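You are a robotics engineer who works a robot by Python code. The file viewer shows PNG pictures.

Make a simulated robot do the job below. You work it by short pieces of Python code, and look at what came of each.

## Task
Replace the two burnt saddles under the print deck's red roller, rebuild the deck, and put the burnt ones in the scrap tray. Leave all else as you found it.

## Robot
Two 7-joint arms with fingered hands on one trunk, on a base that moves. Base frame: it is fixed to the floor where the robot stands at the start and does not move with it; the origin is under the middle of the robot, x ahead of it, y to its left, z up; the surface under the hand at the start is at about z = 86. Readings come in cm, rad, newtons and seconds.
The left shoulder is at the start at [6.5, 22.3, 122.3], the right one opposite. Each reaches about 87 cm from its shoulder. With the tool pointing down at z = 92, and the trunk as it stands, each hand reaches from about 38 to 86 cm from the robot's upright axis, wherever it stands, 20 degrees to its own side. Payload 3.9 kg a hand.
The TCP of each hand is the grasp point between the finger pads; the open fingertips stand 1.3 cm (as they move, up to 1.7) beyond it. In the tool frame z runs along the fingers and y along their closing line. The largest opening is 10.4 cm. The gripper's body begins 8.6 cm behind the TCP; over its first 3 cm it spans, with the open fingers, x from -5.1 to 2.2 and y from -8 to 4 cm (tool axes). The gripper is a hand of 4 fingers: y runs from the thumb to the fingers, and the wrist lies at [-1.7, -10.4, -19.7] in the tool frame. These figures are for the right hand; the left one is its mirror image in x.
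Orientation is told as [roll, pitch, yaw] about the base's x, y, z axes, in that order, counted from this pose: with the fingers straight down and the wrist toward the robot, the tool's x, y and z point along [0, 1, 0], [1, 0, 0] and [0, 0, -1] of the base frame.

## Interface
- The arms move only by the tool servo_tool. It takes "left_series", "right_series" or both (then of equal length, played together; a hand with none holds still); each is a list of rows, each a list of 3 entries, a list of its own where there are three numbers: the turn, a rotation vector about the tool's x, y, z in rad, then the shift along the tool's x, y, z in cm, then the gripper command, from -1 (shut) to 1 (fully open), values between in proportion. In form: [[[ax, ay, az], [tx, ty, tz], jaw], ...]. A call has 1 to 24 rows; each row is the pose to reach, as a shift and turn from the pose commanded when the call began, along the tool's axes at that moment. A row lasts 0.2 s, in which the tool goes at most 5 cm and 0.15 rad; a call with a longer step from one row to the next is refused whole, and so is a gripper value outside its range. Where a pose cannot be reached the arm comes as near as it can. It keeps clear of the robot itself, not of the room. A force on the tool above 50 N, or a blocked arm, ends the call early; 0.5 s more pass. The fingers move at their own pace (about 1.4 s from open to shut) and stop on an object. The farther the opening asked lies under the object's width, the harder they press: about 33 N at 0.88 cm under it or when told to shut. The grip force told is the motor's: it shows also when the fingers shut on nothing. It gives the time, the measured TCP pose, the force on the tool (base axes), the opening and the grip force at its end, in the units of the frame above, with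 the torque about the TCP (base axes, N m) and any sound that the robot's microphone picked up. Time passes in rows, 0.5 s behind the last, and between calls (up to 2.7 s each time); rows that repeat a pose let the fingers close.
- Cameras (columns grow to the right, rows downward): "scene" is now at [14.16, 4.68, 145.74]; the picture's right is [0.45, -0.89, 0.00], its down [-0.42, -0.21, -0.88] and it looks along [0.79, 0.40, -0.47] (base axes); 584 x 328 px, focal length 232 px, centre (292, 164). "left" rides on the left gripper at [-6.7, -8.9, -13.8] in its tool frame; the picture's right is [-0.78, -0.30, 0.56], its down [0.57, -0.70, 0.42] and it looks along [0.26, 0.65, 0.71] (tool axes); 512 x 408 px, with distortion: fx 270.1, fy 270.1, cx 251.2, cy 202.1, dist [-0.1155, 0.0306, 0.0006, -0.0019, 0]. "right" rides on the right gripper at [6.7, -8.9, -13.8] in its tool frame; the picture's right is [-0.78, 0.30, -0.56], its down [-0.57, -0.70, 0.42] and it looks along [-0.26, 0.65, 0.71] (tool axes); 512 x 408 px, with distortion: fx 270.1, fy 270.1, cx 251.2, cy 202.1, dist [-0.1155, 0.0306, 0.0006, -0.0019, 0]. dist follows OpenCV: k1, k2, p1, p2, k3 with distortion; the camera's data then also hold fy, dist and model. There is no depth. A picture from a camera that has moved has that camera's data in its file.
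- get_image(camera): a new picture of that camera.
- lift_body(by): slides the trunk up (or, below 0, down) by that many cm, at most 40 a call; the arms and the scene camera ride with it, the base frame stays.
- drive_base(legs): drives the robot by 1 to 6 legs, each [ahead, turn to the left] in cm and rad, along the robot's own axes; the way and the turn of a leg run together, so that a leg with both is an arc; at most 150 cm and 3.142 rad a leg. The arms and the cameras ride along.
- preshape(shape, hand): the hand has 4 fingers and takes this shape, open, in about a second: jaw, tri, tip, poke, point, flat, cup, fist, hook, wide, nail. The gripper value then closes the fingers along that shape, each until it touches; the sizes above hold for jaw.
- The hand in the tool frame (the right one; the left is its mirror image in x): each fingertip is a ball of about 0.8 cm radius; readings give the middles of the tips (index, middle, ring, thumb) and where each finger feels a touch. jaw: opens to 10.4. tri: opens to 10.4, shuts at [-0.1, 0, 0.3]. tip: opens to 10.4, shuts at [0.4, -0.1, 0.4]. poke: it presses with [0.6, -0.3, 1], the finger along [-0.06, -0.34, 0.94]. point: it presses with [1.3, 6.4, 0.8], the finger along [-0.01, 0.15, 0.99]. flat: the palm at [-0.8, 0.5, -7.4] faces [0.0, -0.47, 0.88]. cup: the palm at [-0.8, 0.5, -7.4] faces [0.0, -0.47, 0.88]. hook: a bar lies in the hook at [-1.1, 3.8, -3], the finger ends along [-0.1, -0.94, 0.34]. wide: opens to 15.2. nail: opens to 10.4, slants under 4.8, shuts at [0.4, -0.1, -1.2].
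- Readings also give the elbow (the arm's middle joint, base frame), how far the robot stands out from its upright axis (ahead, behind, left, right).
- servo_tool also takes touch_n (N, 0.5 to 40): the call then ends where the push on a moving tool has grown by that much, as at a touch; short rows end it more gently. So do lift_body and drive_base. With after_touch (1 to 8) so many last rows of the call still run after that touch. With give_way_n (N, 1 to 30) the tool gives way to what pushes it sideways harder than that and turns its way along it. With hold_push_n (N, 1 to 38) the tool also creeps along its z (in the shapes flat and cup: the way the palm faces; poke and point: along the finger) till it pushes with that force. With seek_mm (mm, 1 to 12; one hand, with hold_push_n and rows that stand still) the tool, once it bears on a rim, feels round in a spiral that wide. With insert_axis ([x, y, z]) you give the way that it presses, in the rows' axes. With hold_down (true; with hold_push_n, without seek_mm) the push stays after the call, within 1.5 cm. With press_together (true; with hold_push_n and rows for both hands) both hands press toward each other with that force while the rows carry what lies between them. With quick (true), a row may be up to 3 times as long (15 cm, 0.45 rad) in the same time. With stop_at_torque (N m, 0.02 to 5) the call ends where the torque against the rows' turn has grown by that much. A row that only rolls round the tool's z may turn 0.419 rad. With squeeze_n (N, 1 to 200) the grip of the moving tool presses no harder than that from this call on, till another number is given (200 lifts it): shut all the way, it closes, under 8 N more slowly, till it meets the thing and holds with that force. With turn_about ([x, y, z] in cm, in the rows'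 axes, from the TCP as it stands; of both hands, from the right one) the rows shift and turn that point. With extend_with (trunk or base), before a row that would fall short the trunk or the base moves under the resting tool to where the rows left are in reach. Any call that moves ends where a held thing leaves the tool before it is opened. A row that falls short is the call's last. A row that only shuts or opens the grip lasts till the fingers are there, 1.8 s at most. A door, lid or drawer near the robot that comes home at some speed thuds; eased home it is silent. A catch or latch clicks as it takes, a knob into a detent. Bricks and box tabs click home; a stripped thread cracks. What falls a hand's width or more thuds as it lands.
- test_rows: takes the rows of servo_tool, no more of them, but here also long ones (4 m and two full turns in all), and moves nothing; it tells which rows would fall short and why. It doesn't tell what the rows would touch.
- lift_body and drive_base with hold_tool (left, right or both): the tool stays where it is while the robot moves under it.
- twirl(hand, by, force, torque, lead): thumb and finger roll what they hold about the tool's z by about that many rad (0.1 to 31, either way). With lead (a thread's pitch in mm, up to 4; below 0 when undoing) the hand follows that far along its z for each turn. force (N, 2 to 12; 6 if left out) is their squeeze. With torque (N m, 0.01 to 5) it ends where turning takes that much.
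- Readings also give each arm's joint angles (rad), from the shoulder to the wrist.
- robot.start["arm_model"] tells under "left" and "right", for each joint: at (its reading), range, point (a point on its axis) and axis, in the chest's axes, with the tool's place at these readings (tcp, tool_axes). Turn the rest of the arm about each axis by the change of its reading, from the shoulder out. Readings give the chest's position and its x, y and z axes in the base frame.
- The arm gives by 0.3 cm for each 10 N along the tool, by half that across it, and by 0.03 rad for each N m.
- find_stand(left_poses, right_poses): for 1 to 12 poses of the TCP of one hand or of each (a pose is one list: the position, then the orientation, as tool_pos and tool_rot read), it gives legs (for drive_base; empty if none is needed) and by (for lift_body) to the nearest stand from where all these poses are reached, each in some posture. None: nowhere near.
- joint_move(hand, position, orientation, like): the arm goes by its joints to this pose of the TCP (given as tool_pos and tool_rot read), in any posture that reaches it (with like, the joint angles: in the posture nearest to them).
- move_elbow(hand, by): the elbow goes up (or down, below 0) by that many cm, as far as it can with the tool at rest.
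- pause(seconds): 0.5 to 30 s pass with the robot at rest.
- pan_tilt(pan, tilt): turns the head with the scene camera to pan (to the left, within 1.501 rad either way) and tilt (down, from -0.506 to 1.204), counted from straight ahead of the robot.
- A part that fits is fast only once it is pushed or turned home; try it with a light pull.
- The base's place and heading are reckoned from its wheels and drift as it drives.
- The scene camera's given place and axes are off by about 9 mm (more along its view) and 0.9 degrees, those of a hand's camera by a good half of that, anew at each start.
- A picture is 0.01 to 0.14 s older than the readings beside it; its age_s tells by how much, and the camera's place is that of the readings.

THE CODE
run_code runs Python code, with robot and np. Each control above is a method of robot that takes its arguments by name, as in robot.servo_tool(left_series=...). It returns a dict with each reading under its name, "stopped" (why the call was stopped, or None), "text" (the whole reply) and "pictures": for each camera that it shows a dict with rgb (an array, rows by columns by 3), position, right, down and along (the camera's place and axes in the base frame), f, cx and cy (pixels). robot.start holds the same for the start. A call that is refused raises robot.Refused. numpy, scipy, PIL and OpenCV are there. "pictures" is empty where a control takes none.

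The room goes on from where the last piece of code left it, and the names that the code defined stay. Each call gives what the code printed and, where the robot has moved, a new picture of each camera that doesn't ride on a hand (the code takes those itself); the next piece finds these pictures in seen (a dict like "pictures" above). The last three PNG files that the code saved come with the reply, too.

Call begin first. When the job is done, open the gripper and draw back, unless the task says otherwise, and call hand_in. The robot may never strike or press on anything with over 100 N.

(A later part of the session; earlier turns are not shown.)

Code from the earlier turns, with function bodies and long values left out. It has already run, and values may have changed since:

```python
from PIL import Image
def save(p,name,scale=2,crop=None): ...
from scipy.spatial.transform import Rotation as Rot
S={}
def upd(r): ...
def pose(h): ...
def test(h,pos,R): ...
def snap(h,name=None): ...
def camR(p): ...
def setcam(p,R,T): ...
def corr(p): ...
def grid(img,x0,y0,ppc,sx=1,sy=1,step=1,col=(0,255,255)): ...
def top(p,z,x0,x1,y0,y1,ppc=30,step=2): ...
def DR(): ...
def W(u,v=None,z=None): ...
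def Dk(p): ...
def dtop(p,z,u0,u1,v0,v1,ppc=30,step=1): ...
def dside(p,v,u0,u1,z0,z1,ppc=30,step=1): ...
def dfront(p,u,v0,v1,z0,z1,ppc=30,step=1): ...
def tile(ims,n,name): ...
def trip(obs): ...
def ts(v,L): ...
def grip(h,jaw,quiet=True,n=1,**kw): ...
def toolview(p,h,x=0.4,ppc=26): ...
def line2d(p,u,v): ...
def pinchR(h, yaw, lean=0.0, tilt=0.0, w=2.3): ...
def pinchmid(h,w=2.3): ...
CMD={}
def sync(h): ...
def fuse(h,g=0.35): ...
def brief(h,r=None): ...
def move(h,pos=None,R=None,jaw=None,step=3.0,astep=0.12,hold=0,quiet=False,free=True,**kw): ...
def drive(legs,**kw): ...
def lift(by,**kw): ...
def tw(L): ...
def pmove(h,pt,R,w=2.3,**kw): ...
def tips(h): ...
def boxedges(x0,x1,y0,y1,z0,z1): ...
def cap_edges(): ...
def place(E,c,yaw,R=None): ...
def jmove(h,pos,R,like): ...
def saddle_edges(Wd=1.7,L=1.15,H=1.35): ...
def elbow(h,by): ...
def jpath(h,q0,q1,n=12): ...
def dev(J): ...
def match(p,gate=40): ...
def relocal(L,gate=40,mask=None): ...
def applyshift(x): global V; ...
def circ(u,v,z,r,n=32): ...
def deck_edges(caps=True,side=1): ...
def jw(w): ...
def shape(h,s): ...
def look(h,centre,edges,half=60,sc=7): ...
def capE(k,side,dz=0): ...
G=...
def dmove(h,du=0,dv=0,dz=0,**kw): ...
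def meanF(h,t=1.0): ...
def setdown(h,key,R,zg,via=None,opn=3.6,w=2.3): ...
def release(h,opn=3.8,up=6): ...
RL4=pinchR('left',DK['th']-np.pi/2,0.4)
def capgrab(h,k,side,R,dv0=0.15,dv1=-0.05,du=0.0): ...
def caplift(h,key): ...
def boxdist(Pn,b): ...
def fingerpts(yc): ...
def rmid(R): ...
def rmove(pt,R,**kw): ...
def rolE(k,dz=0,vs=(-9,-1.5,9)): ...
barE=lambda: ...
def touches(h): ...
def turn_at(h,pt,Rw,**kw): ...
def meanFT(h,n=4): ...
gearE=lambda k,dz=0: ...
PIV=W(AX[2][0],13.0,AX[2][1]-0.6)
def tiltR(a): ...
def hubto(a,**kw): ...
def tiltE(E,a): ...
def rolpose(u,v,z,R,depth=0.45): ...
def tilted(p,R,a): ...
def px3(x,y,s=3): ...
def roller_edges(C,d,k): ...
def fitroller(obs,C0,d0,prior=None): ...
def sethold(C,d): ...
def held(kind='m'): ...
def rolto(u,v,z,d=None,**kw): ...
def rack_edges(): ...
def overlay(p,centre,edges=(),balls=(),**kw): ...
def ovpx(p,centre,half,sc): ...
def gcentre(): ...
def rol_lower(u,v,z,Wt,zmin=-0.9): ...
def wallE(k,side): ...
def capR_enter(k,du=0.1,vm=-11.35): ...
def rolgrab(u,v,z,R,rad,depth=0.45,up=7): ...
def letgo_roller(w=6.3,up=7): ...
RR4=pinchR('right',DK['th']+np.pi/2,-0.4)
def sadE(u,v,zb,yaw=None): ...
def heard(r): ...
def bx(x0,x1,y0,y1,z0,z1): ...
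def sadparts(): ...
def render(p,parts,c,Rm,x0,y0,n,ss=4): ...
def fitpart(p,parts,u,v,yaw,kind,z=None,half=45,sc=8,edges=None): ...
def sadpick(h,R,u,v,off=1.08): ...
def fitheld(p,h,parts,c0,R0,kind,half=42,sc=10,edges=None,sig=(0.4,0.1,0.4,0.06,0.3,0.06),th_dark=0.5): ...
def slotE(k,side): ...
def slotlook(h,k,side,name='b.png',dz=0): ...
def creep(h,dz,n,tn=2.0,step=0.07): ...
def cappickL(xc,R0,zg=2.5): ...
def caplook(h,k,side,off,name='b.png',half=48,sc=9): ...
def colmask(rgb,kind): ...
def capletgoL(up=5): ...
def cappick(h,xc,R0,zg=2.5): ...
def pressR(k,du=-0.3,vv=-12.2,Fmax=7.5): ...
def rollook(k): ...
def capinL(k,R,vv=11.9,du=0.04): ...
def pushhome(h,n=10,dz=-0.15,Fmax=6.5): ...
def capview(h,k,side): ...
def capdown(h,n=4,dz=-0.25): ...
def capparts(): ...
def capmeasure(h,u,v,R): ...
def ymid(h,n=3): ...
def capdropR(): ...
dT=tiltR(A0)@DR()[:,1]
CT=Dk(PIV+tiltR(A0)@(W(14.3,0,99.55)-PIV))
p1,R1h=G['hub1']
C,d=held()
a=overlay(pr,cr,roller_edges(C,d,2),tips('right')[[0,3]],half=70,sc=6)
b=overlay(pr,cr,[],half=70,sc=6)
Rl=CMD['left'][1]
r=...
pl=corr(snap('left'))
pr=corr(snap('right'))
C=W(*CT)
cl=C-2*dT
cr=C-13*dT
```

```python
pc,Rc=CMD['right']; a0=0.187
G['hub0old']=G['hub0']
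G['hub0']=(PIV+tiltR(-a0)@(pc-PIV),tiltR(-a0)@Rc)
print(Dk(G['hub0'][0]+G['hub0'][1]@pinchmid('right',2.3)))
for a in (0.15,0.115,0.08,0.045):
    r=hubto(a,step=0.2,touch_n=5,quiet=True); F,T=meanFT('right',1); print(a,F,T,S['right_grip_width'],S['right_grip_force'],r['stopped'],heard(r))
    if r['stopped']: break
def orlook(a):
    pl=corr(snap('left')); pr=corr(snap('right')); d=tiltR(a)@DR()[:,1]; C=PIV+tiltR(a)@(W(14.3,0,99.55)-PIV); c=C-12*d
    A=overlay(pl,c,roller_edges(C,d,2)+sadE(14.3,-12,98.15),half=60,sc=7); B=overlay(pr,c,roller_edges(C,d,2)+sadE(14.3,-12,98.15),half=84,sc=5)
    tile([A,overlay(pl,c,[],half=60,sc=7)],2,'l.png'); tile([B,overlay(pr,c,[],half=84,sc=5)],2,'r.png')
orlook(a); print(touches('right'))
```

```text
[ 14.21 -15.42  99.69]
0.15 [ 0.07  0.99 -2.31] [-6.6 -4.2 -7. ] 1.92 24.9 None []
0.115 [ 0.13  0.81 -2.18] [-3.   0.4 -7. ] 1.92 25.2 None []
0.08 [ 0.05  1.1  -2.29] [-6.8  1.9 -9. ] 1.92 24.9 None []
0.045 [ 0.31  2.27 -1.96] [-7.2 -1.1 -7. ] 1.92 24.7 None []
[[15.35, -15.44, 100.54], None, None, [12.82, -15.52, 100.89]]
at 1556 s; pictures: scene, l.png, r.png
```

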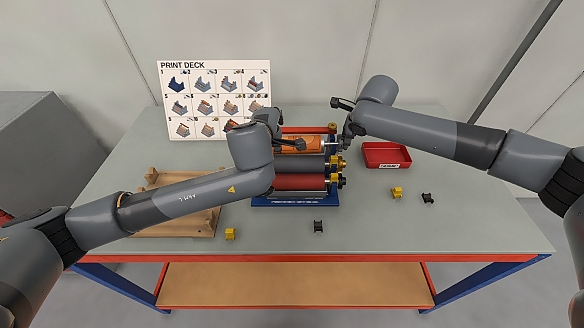

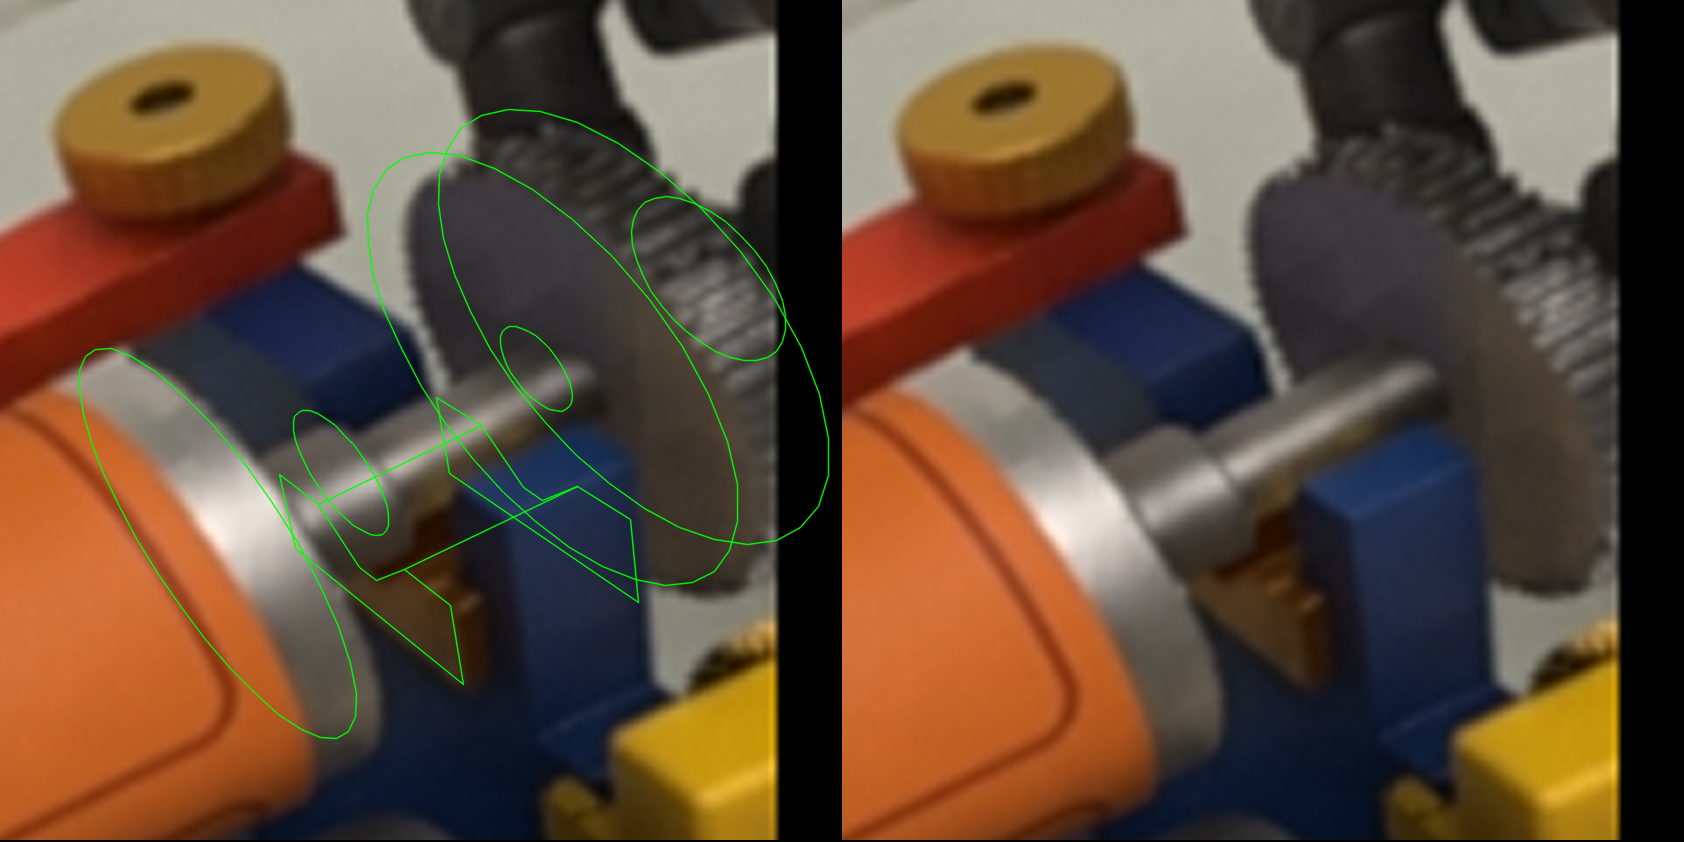

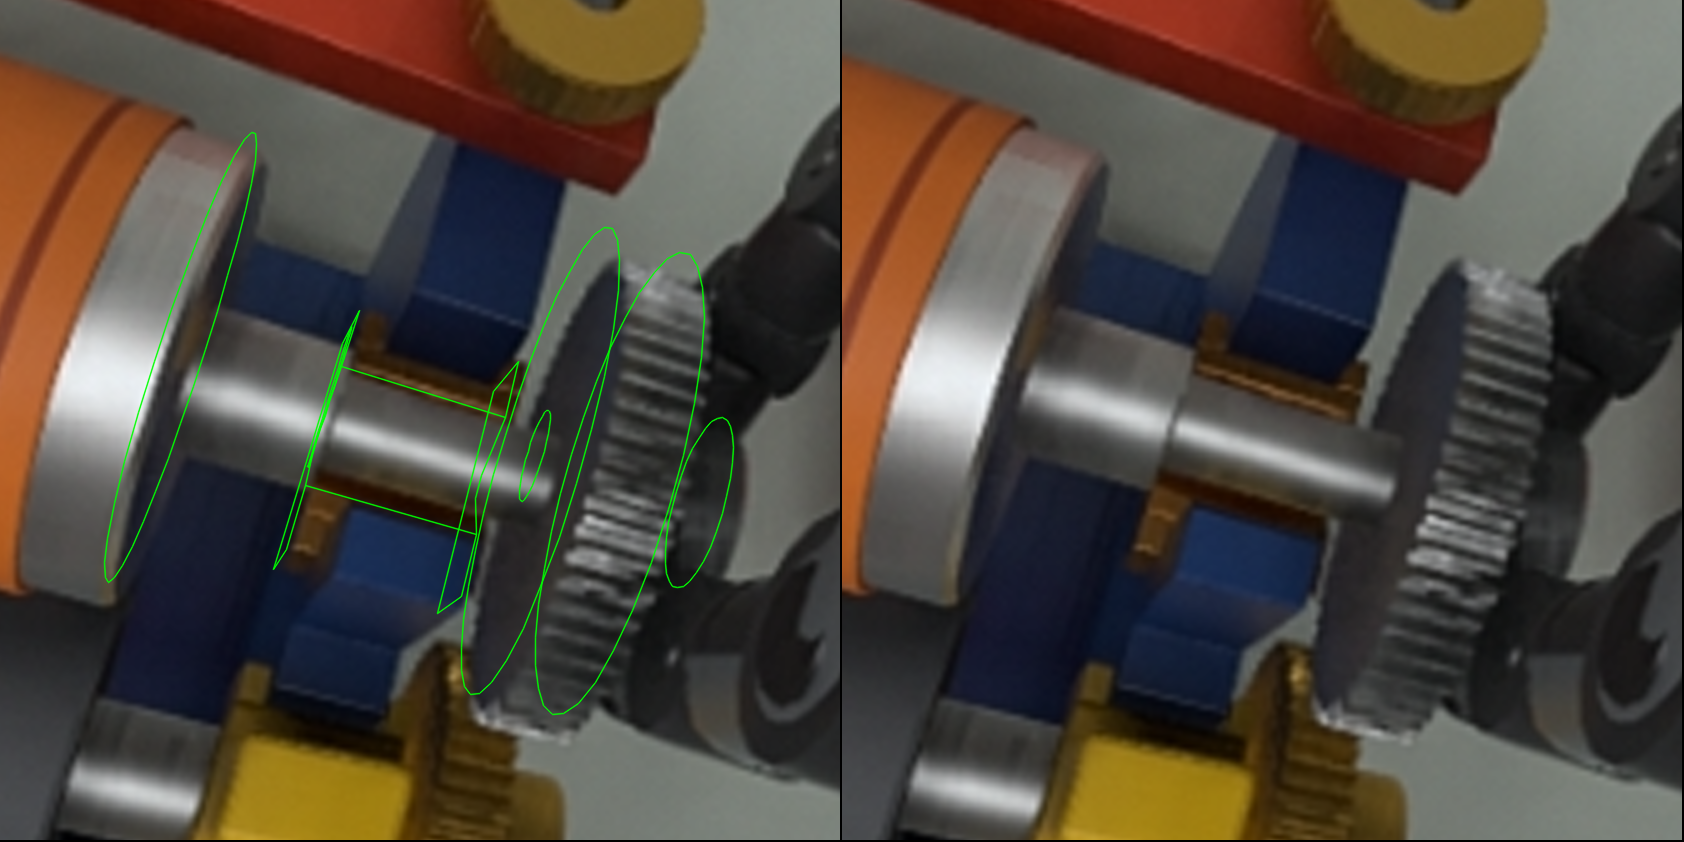

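```python
G['hub0']=(G['hub0'][0]+DR()@np.array([0.2,0.14,0]),G['hub0'][1])
r=hubto(0.045,step=0.05,quiet=True); print(meanFT('right',1))
for a in (0.03,0.02,0.01,0.0,-0.006,-0.012,-0.018):
    r=hubto(a,step=0.08,touch_n=5,quiet=True); F,T=meanFT('right',1); print(a,F,T,Dk(tips('right')[[0,3]].mean(0)),S['right_grip_force'],r['stopped'],heard(r))
    if r['stopped'] or F[2]>0.8: break
orlook(0); print(touches('right'))
```

```text
(array([ 0.42, -0.2 , -1.73]), array([-4.5, -3.5, -8. ]))
0.03 [ 0.39 -0.71 -1.87] [-4.8 -6.4 -9. ] [ 14.19 -15.49 100.29] 24.7 None []
0.02 [ 0.42 -0.25 -1.88] [-4.5 -3.5 -7. ] [ 14.14 -15.35 100.05] 25.0 None []
0.01 [ 0.25 -0.77 -1.9 ] [-4.2 -1.5 -7. ] [ 14.27 -15.44  99.74] 25.2 None []
0.0 [ 2.05 -1.95  0.42] [-7.9  1.  -4. ] [ 14.07 -15.3   99.66] 25.3 None []
-0.006 [ 2.2  -1.35 -0.03] [-3.1 -0.6 -2. ] [ 14.02 -15.29  99.61] 25.1 None []
-0.012 [ 2.83 -1.73 -0.17] [-0.6  3.1 -8. ] [ 14.07 -15.4   99.54] 24.9 None []
-0.018 [ 3.62 -1.83  0.06] [-1.2 -1.9 -2. ] [ 14.29 -15.31  99.51] 24.7 None []
[[15.72, -15.26, 99.26], None, None, [13.26, -15.38, 99.63]]
at 1570 s; pictures: scene, l.png, r.png
```

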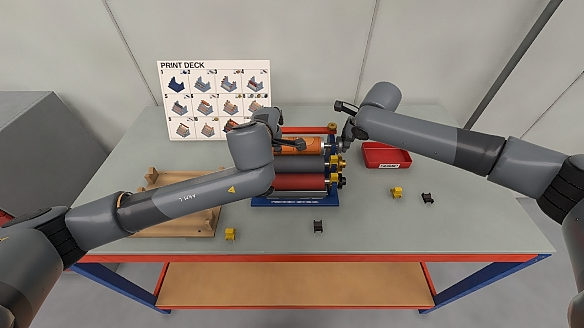

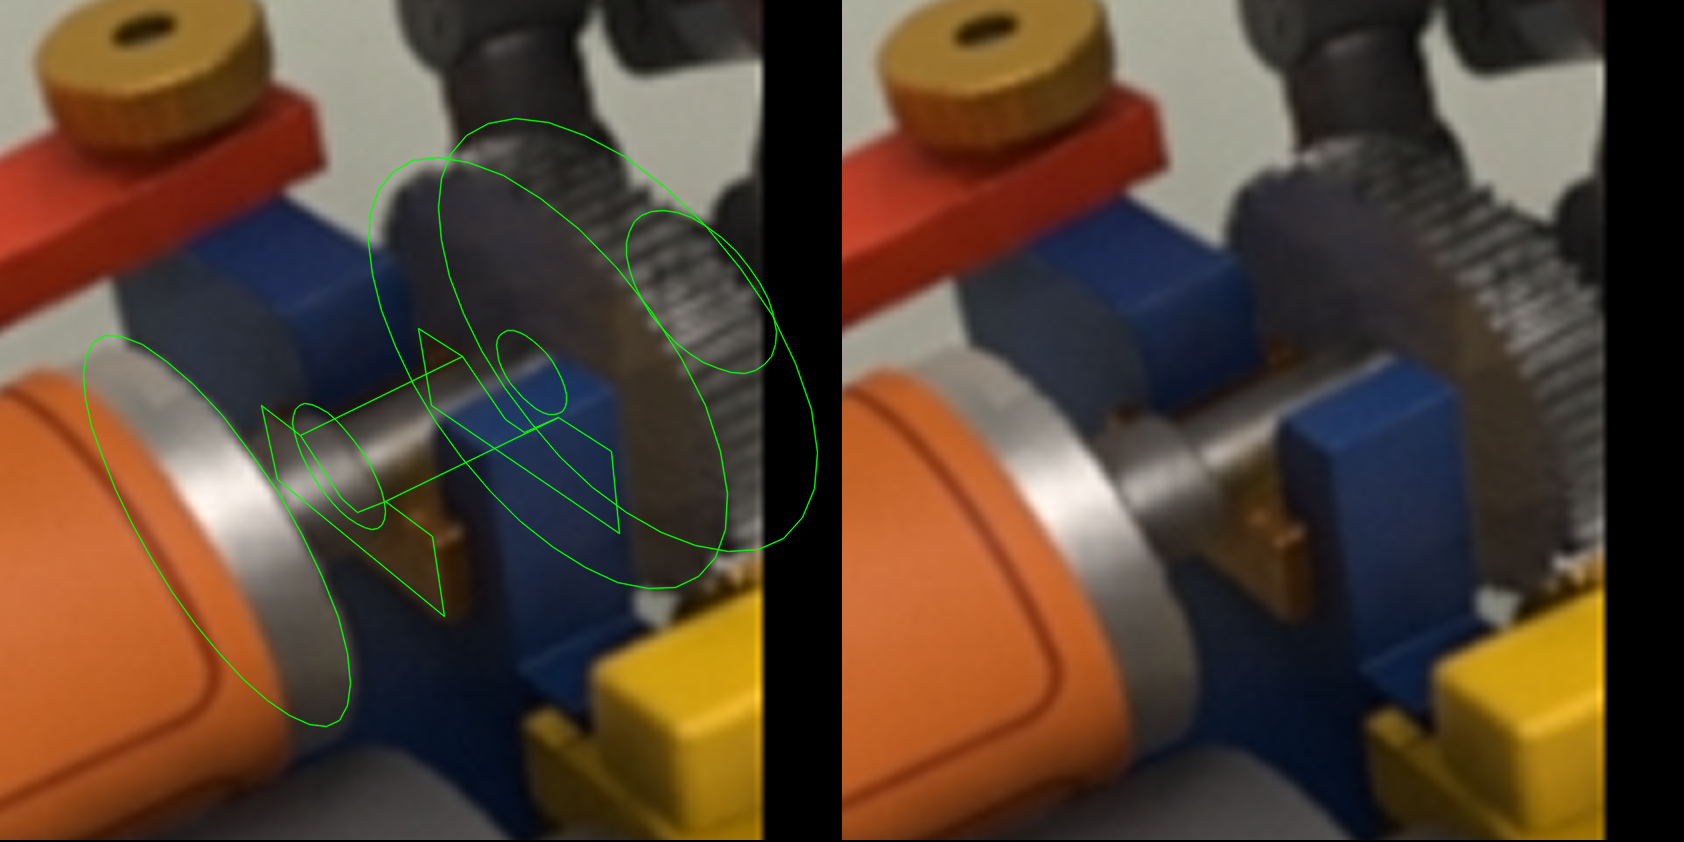

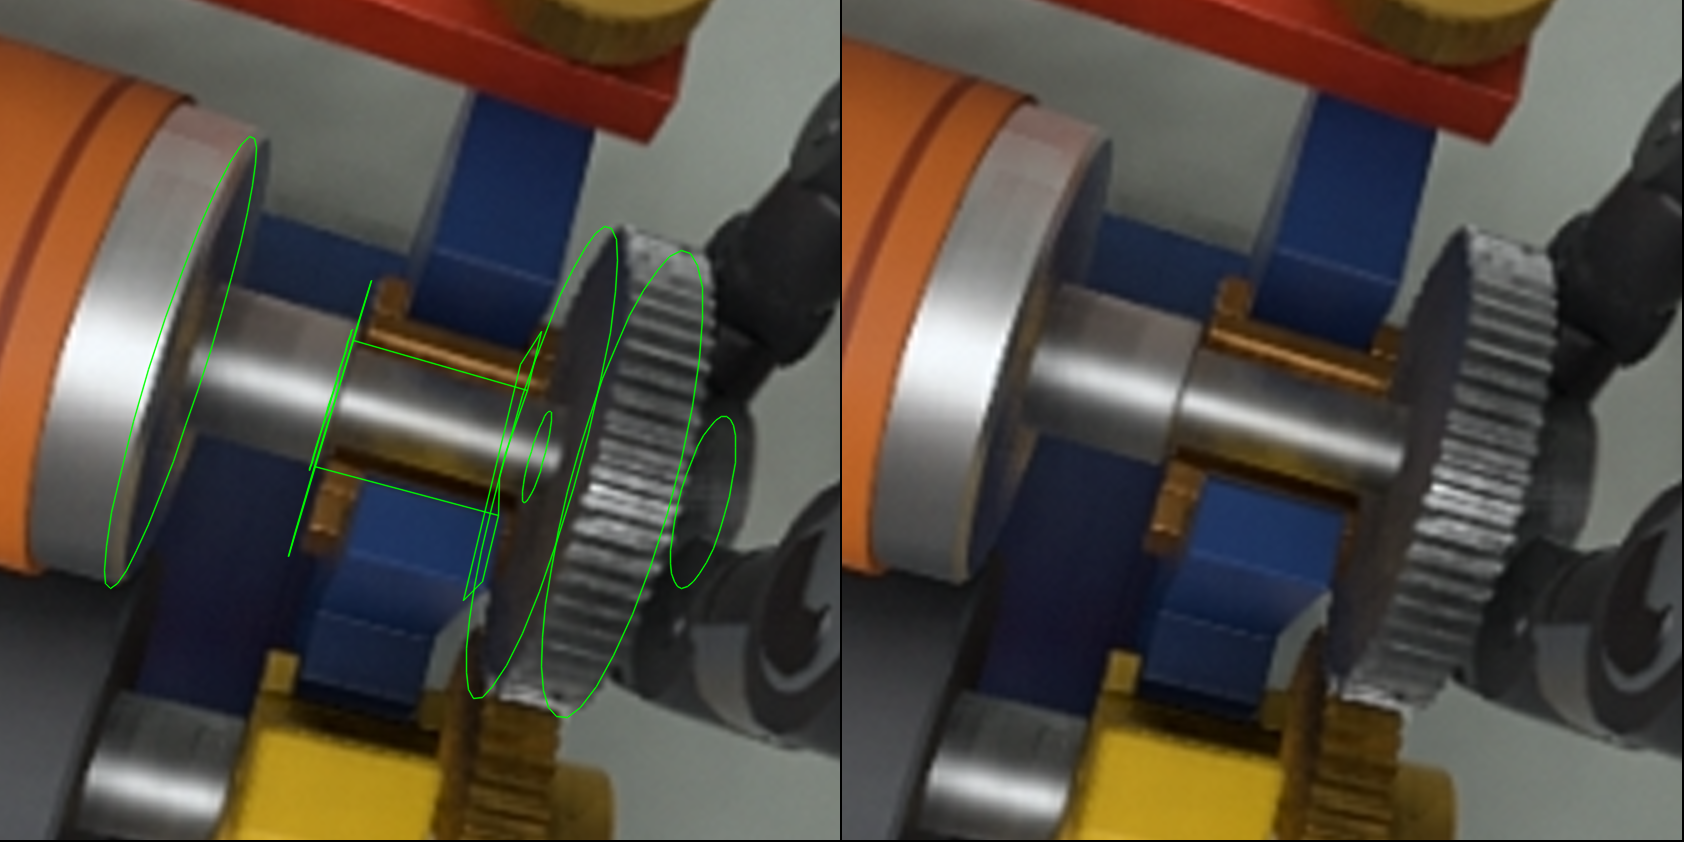

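```python
print(r['text'])
print(Dk(CMD['right'][0]),Dk(pose('right')[0]),Rot.from_matrix(pose('right')[1]@CMD['right'][1].T).as_rotvec())
sc_=robot.get_image(camera='scene')['pictures']['scene']; save(sc_,'s.png',5,crop=(220,70,420,200))
```

```text
t: 1568.2
left_tool_pos: [67.41, 60.53, 108.68]
left_tool_rot: [-0.175, -0.425, 0.213]
left_ft_force: [-0.2, -0.6, 1.1]
left_wrist_torque: [-0.02, -0.02, 0.0]
left_grip_width: 6.39
left_grip_force: 0.0
left_shape: jaw
left_fingertips: [[-0.97, 3.96, 0.41], [1.11, 4.0, 0.39], [3.35, 4.11, 0.1], [-0.01, -4.03, 0.32]]
left_joint angles: [0.75, 0.747, -1.047, 2.019, -0.016, -1.274, 1.508]
left_elbow: [29.85, 90.29, 115.86]
right_tool_pos: [75.71, 40.92, 99.64]
right_tool_rot: [0.195, 0.196, -0.099]
right_ft_force: [4.5, -2.0, 0.5]
right_wrist_torque: [-0.04, -0.01, -0.05]
right_grip_width: 1.95
right_grip_force: 24.9
right_shape: tip
right_fingertips: [[0.83, 1.43, 0.37], [-1.04, -0.23, -5.76], [-3.0, -0.41, -6.31], [-0.08, -1.95, 0.16]]
right_touch: [[0.69, 1.12, 0.31], -, -, [0.11, -1.28, 0.25]]
right_joint angles: [1.019, 0.972, -1.173, 1.625, 0.983, -1.054, 1.283]
right_elbow: [42.21, 12.94, 124.95]
right joints allow a turn about the tool's z of: [1.571, -1.745]
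trunk travel left (down, up): [-75.5, 18.5]
robot x, y, heading: [6.77, 49.13, 0.134]
stands out: [72.1, 24.4, 44.3, 47.5]
chest position: [7.25, 49.22, 130.46]
chest axes: [[0.9913, 0.1319, -0.0011], [-0.1319, 0.9913, 0.0004], [0.0011, -0.0003, 1.0]]
head pan, tilt: [0.002, 0.85]
[ 14.35 -15.79  99.42] [ 14.49 -15.78  99.63] [-0.   -0.   -0.01]
at 1570 s; pictures: s.png
```

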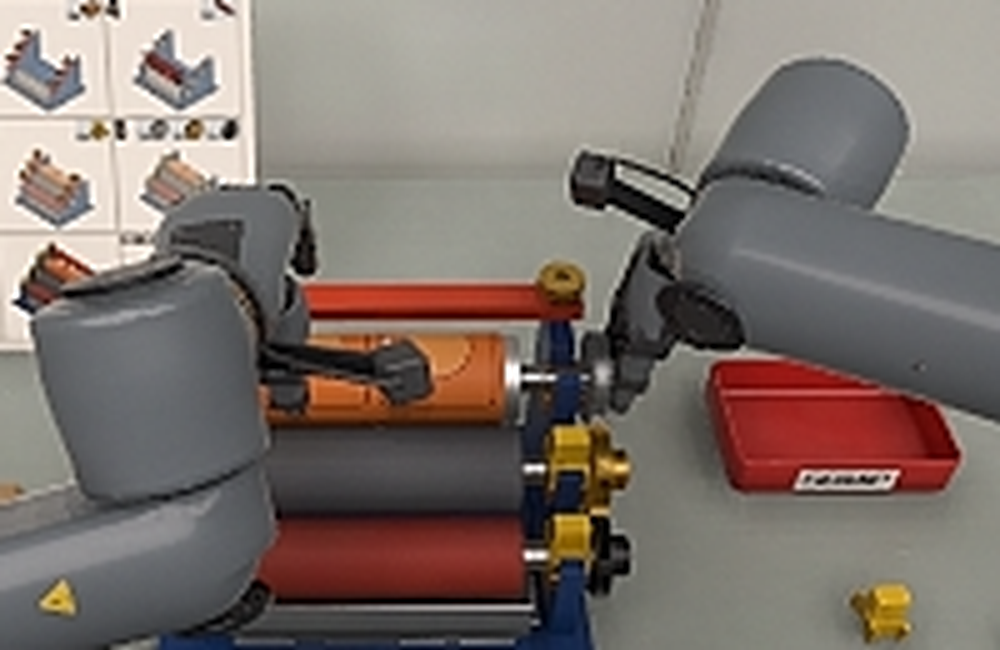

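```python
dmove('right',du=0.1,dv=-0.03,dz=0.05,step=0.1,free=False,quiet=True); print(meanFT('right',1))
r=grip('right',jw(3.3),n=5); print(heard(r),touches('right'),meanFT('right',1)); sync('right')
r=dmove('right',dv=-1.5,dz=0.3,step=0.3,touch_n=4)
orlook(0)
```

```text
(array([ 2.94, -1.2 ,  0.05]), array([-1. ,  0.1, -7. ]))
[] [None, None, None, [11.66, -14.46, 99.58]] (array([ 0.39, -1.28, -0.52]), array([ 5. , -0.6,  4. ]))
R deck [ 14.46 -16.88  99.43] F [ 0.12  0.19 -0.1 ] T [-0.03 -0.02  0.01] w 3.26 gf 0.0 stop None
at 1577 s; pictures: scene, l.png, r.png
```

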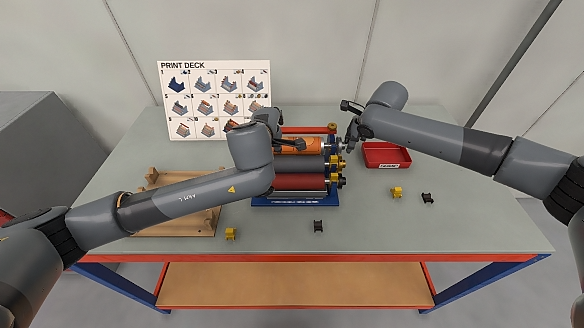

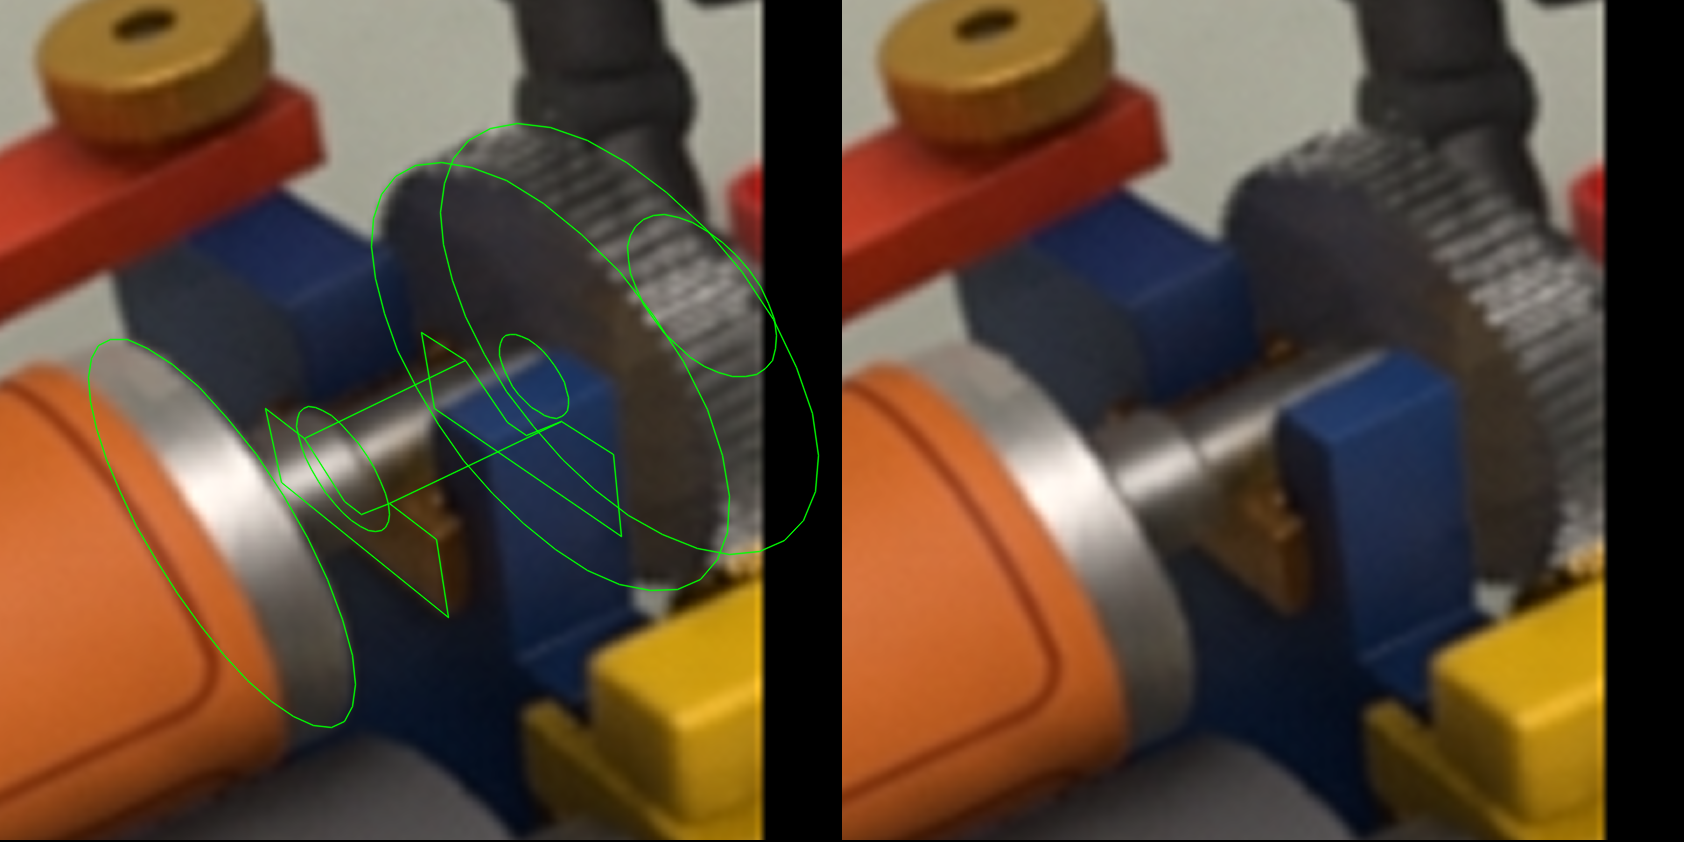

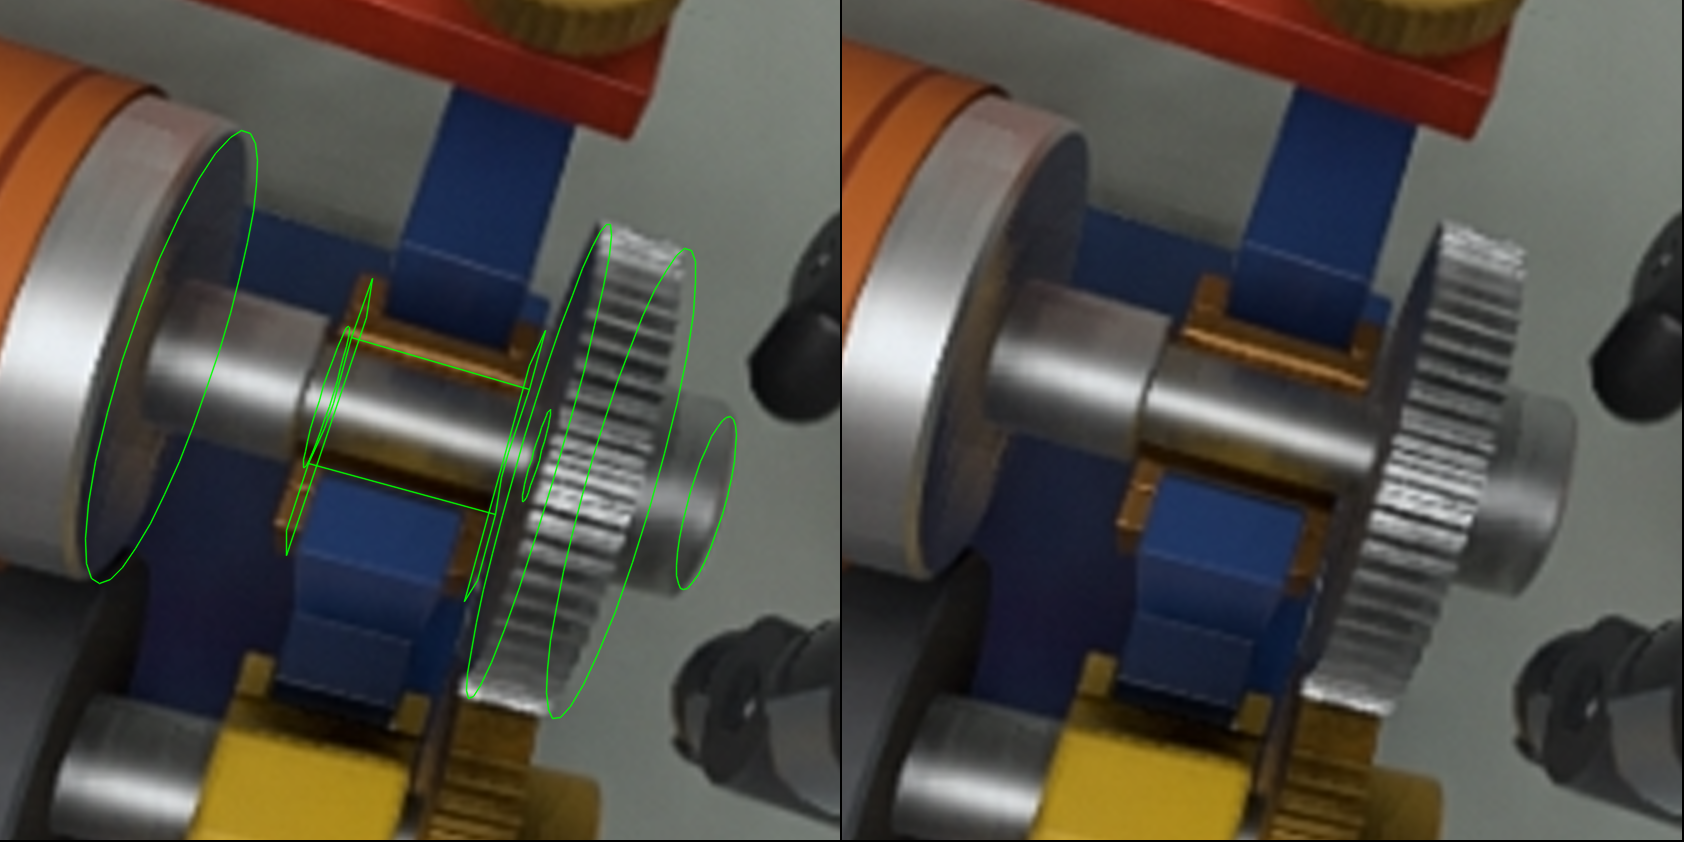

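```python
dmove('right',dv=-5,dz=4,step=1.5,quiet=True); dmove('right',du=-6,dv=-8,dz=4,step=3,quiet=True)
dmove('left',du=-3,dv=9,dz=2,step=2.5,quiet=True)
shape('left','tip'); sync('left'); grip('left',jw(3.0),n=4)
print(test('left',W(11,13,108)-RL4@pinchmid('left',2.3),RL4))
pmove('left',W(11,13,108),RL4,step=2.5,quiet=True)
pmove('left',W(13.1,12.5,106),RL4,step=1.5,touch_n=3,hold=1)
p=corr(snap('left')); c=W(14.3,12,99.55)
a=overlay(p,c,roller_edges(W(14.3,0,99.55),DR()[:,1],2)+sadE(14.3,12,98.13),half=45,sc=9); b=np.clip(overlay(p,c,[],half=45,sc=9)*1.4,0,255).astype(np.uint8)
tile([a,b],2,'l.png')
pmove('left',W(-4,18.5,104),RL4,step=2.5,quiet=True)
print(S['left_joint angles'])
```

```text
every row is in reach
left fingertips at the last pose, as now bent (base frame): [[69.0, 67.0, 108.0], [68.1, 69.7, 113.1], [69.2, 70.7, 114.6], [68.3, 71.5, 108.0]]
L deck [ 13.05  12.64 105.8 ] F [ 0.15  0.38 -0.7 ] T [0.   0.01 0.02] w 3.03 gf 0.0 stop None
[1.126, 1.677, -1.506, 2.417, 1.208, -0.323, -0.319]
at 1592 s; pictures: scene, l.png
```

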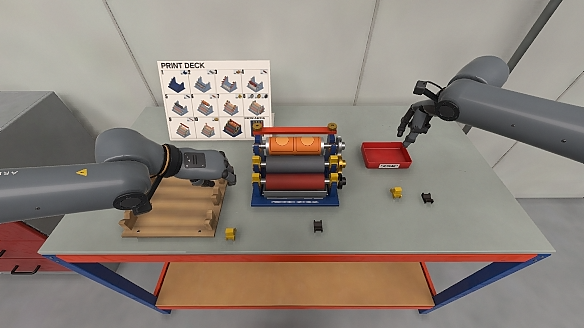

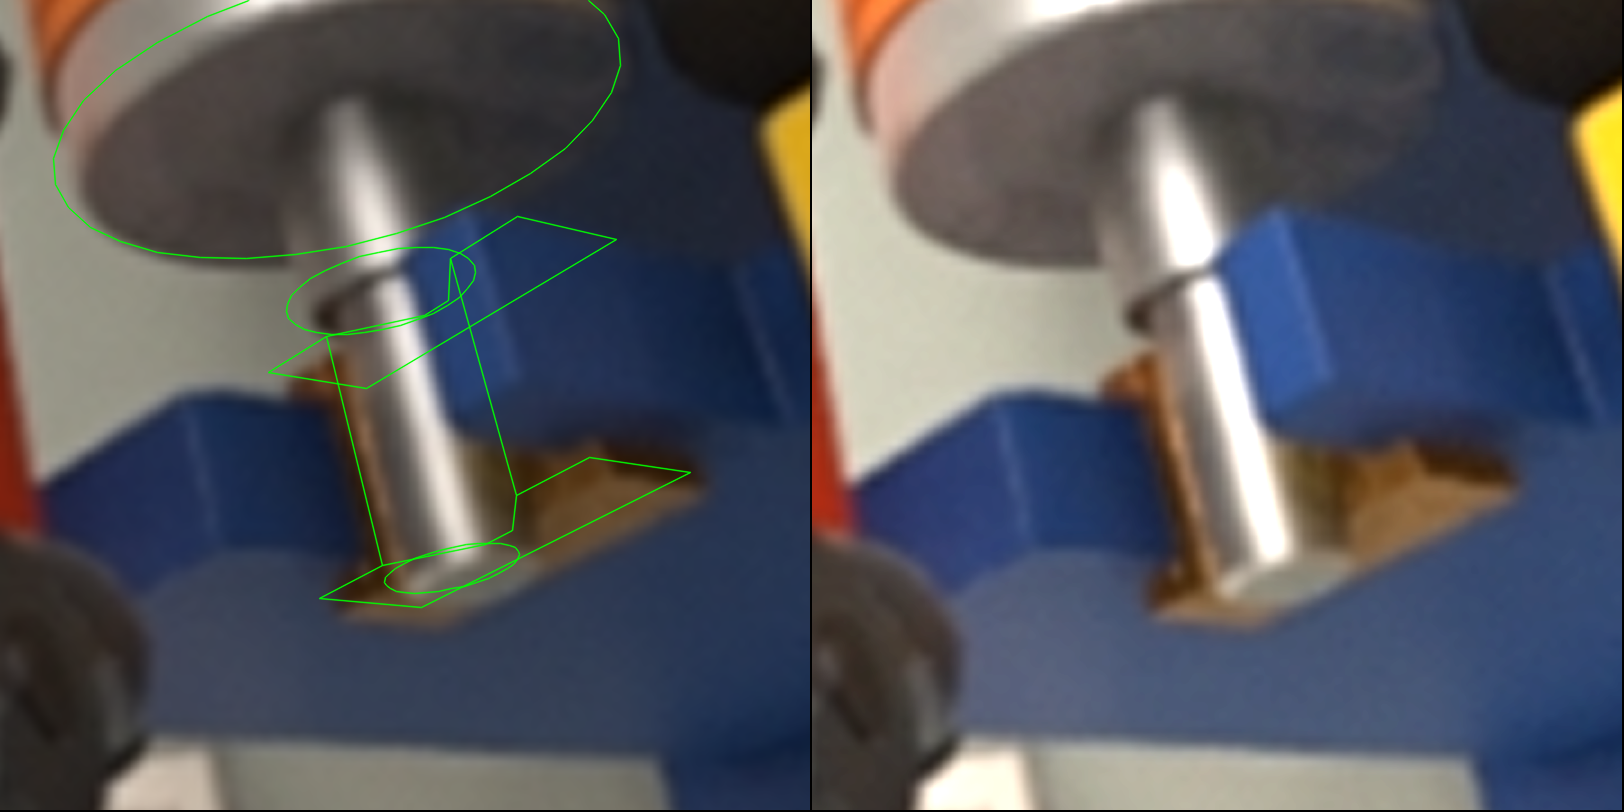

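```python
xc=capmeasure('left',-9.6,18.55,RL4); print(xc)
xc[0]=(xc[0]*0.6-9.6*0.4)-0.05
if cappick('left',xc,RL4,2.5) and S['left_grip_width']>1.3:
    dmove('left',du=3,dz=15,step=1.5,quiet=True)
    pmove('left',W(12.5,11.9,106.5),RL4,step=1.8,quiet=True)
    ym=ymid('left'); print('ymid',ym)
    pmove('left',W(14.38,11.91+(ym+0.05),103.9),RL4,step=0.5,touch_n=3,hold=2)
    ok=capdown('left',6,-0.2); print(ok)
    if ok: print(pushhome('left',10))
capview('left',2,1)
```

```text
fit [-9.49 18.67 -0.  ] err 0.017
fit [-9.42 18.67 -0.  ] err 0.016
fit [-9.31 18.67 -0.  ] err 0.016
[-9.41 18.67 -0.  ]
L deck [-9.51 18.69 88.44] F [-0.29  0.14 -0.9 ] T [ 0.    0.01 -0.01] w 3.0 gf 0.0 stop None
L deck [-9.5  18.62 88.37] F [-0.51 -0.04  1.1 ] T [-0.01  0.   -0.04] w 1.97 gf 7.9 stop None left_mean force: [-0.1, 0.05, 0.39] left_touch: [[-0.65, 1.12, 0.39], -, -, [-0.09, -0.97, 0.18]]
[[-9.48 16.98 88.29]
 [-9.5  20.19 88.48]] [[-9.43, 17.49, 88.34], None, None, [-9.44, 19.65, 88.56]]
L deck [-9.42 18.52 89.27] F [0.67 0.52 0.2 ] T [ 0.01 -0.01 -0.02] w 1.99 gf 8.2 stop None left_mean force: [0.1, -0.08, 0.04] left_touch: [[-0.7, 1.11, 0.43], -, -, [-0.08, -1.02, 0.22]]
ymid 0.016666666666666646
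L deck [ 14.39  11.91 103.7 ] F [-0.1   1.62 -0.4 ] T [ 0.01 -0.    0.  ] w 2.03 gf 7.3 stop None left_mean force: [-0.08, 0.0, 0.04] left_touch: [[-0.77, 1.12, 0.37], -, -, [-0.11, -1.06, 0.24]]
[ 14.38  11.95 103.63] F [-0.17 -0.34  0.2 ] w 2.03 8.6  []
[ 14.38  11.95 103.43] F [-0.32 -0.14 -0.08] w 2.0 7.7  []
[ 14.38  11.95 103.23] F [ 0.08 -0.45  0.12] w 2.05 7.9  []
[ 14.38  11.95 103.03] F [-0.23 -0.17  1.22] w 2.05 7.3  []
[ 14.38  11.95 102.83] F [-0.35 -1.19 -0.09] w 2.09 8.0  []
[ 14.37  11.91 102.63] F [-0.28 -0.28 -0.02] w 2.09 8.0  []
True
[ 14.37  11.91 102.48] [-0.66  0.36  0.17] []
[ 14.37  11.91 102.33] [-0.22  0.08  0.53] []
[ 14.37  11.91 102.18] [-0.38 -0.16  0.77] []
[ 14.37  11.91 102.03] [-0.94 -0.15  0.4 ] []
[ 14.37  11.91 101.88] [-0.94 -0.14  0.66] []
[ 14.37  11.91 101.73] [-0.97  0.03  1.27] []
[ 14.37  11.91 101.58] [-2.05  0.25  3.18] []
[ 14.37  11.91 101.43] [-2.37  0.72  5.29] ['heard: snap']
True
at 1639 s; pictures: scene, a.png, b.png
```

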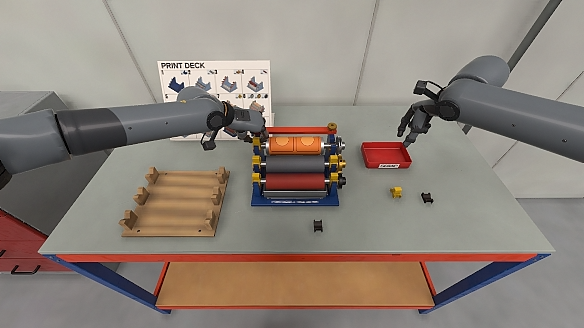

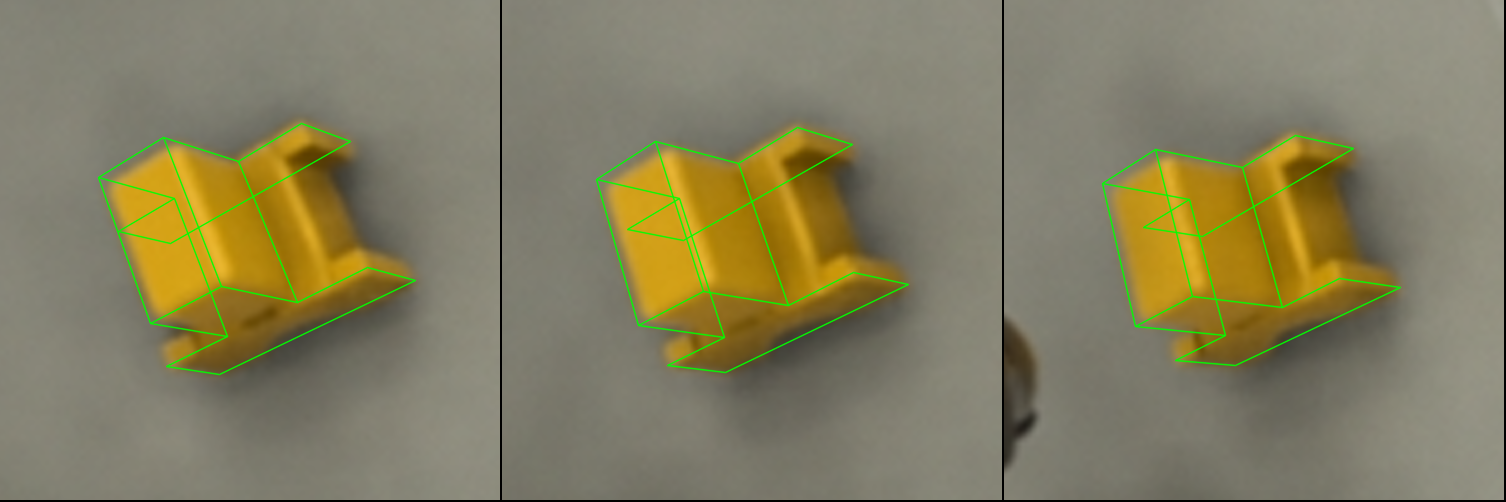

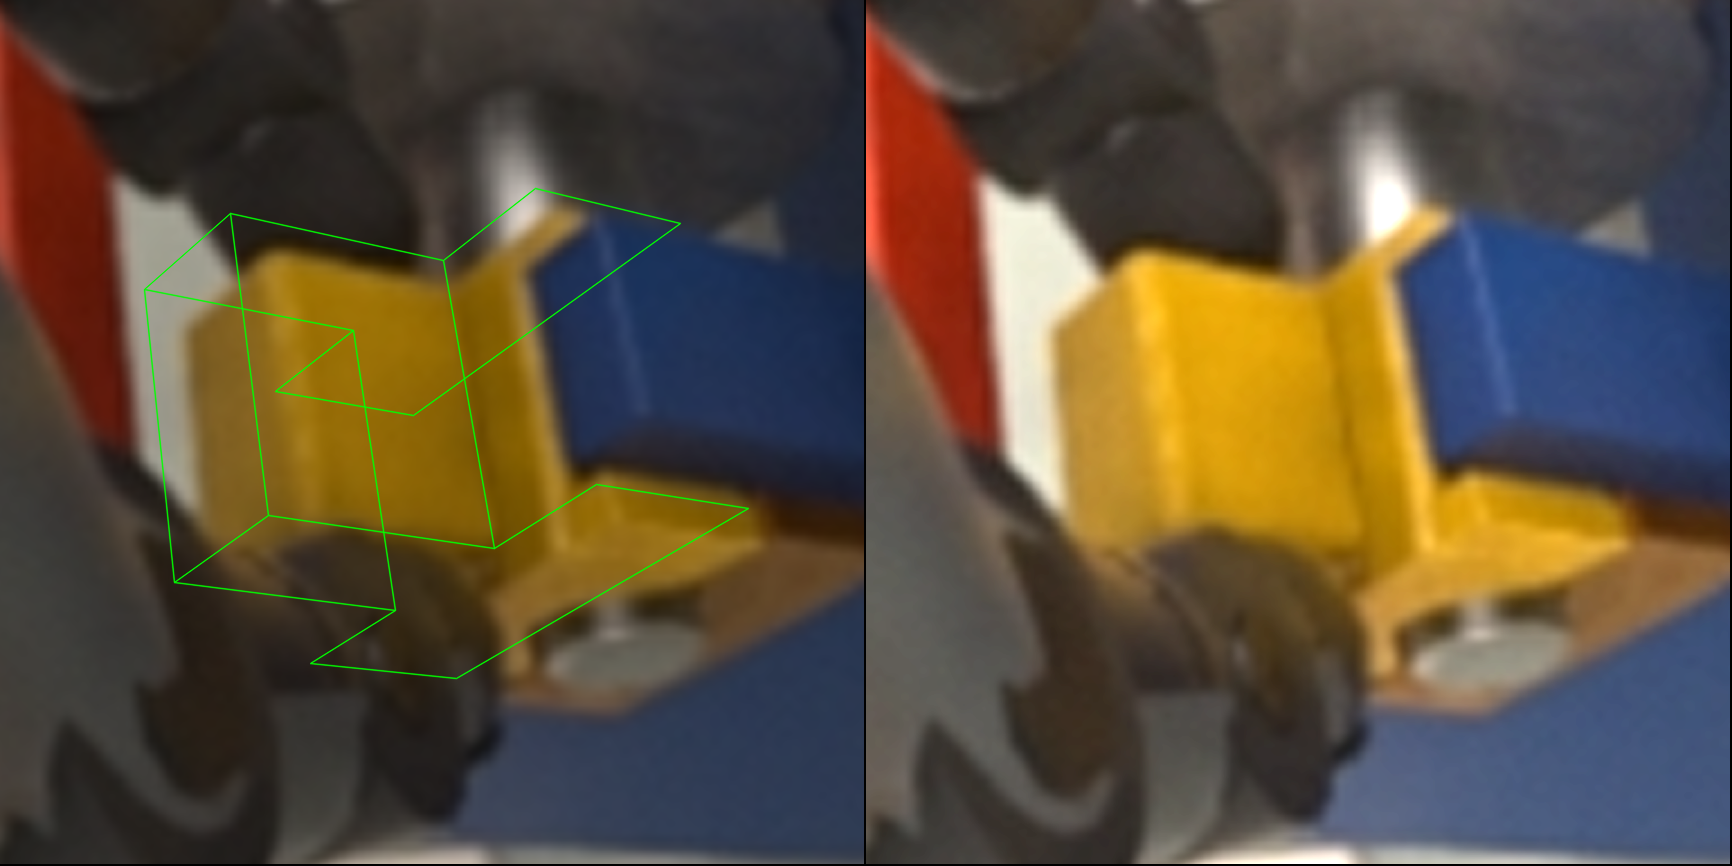

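```python
dmove('left',du=-0.08,step=0.1,free=False,quiet=True)
capletgoL(up=4.5)
pmove('left',W(4,28,108),RL4,step=2.5,quiet=True)
sync('right'); t=test('right',W(8,-33.6,100)-RR4@pinchmid('right',2.3),RR4); print(t)
if t is None or 'every row' in str(t) or True:
    pmove('right',W(8,-33.6,101),RR4,step=2.5,jaw=jw(2.9))
    print(S['right_joint angles'])
    xc=capmeasure('right',5.05,-33.6,RR4); print(xc)
```

```text
L deck [ 14.27  11.84 106.49] F [0.53 0.23 0.2 ] T [0.01 0.04 0.02] w 2.69 gf 0.0 stop None
every row is in reach
right fingertips at the last pose, as now bent (base frame): [[71.2, 24.7, 99.8], [70.9, 21.6, 104.9], [72.3, 21.0, 106.3], [71.6, 19.8, 99.8]]
R deck [  7.82 -33.64 100.79] F [-0.34 -1.07  0.6 ] T [0.02 0.01 0.01] w 3.0 gf 0.1 stop None
[0.667, 1.442, -0.822, 1.644, 2.14, -0.763, -1.459]
fit [  4.85 -33.48   0.05] err 0.016
fit [  4.93 -33.36   0.05] err 0.018
fit [  5.04 -33.33   0.05] err 0.017
[  4.94 -33.39   0.05]
at 1657 s; pictures: scene, a.png
```

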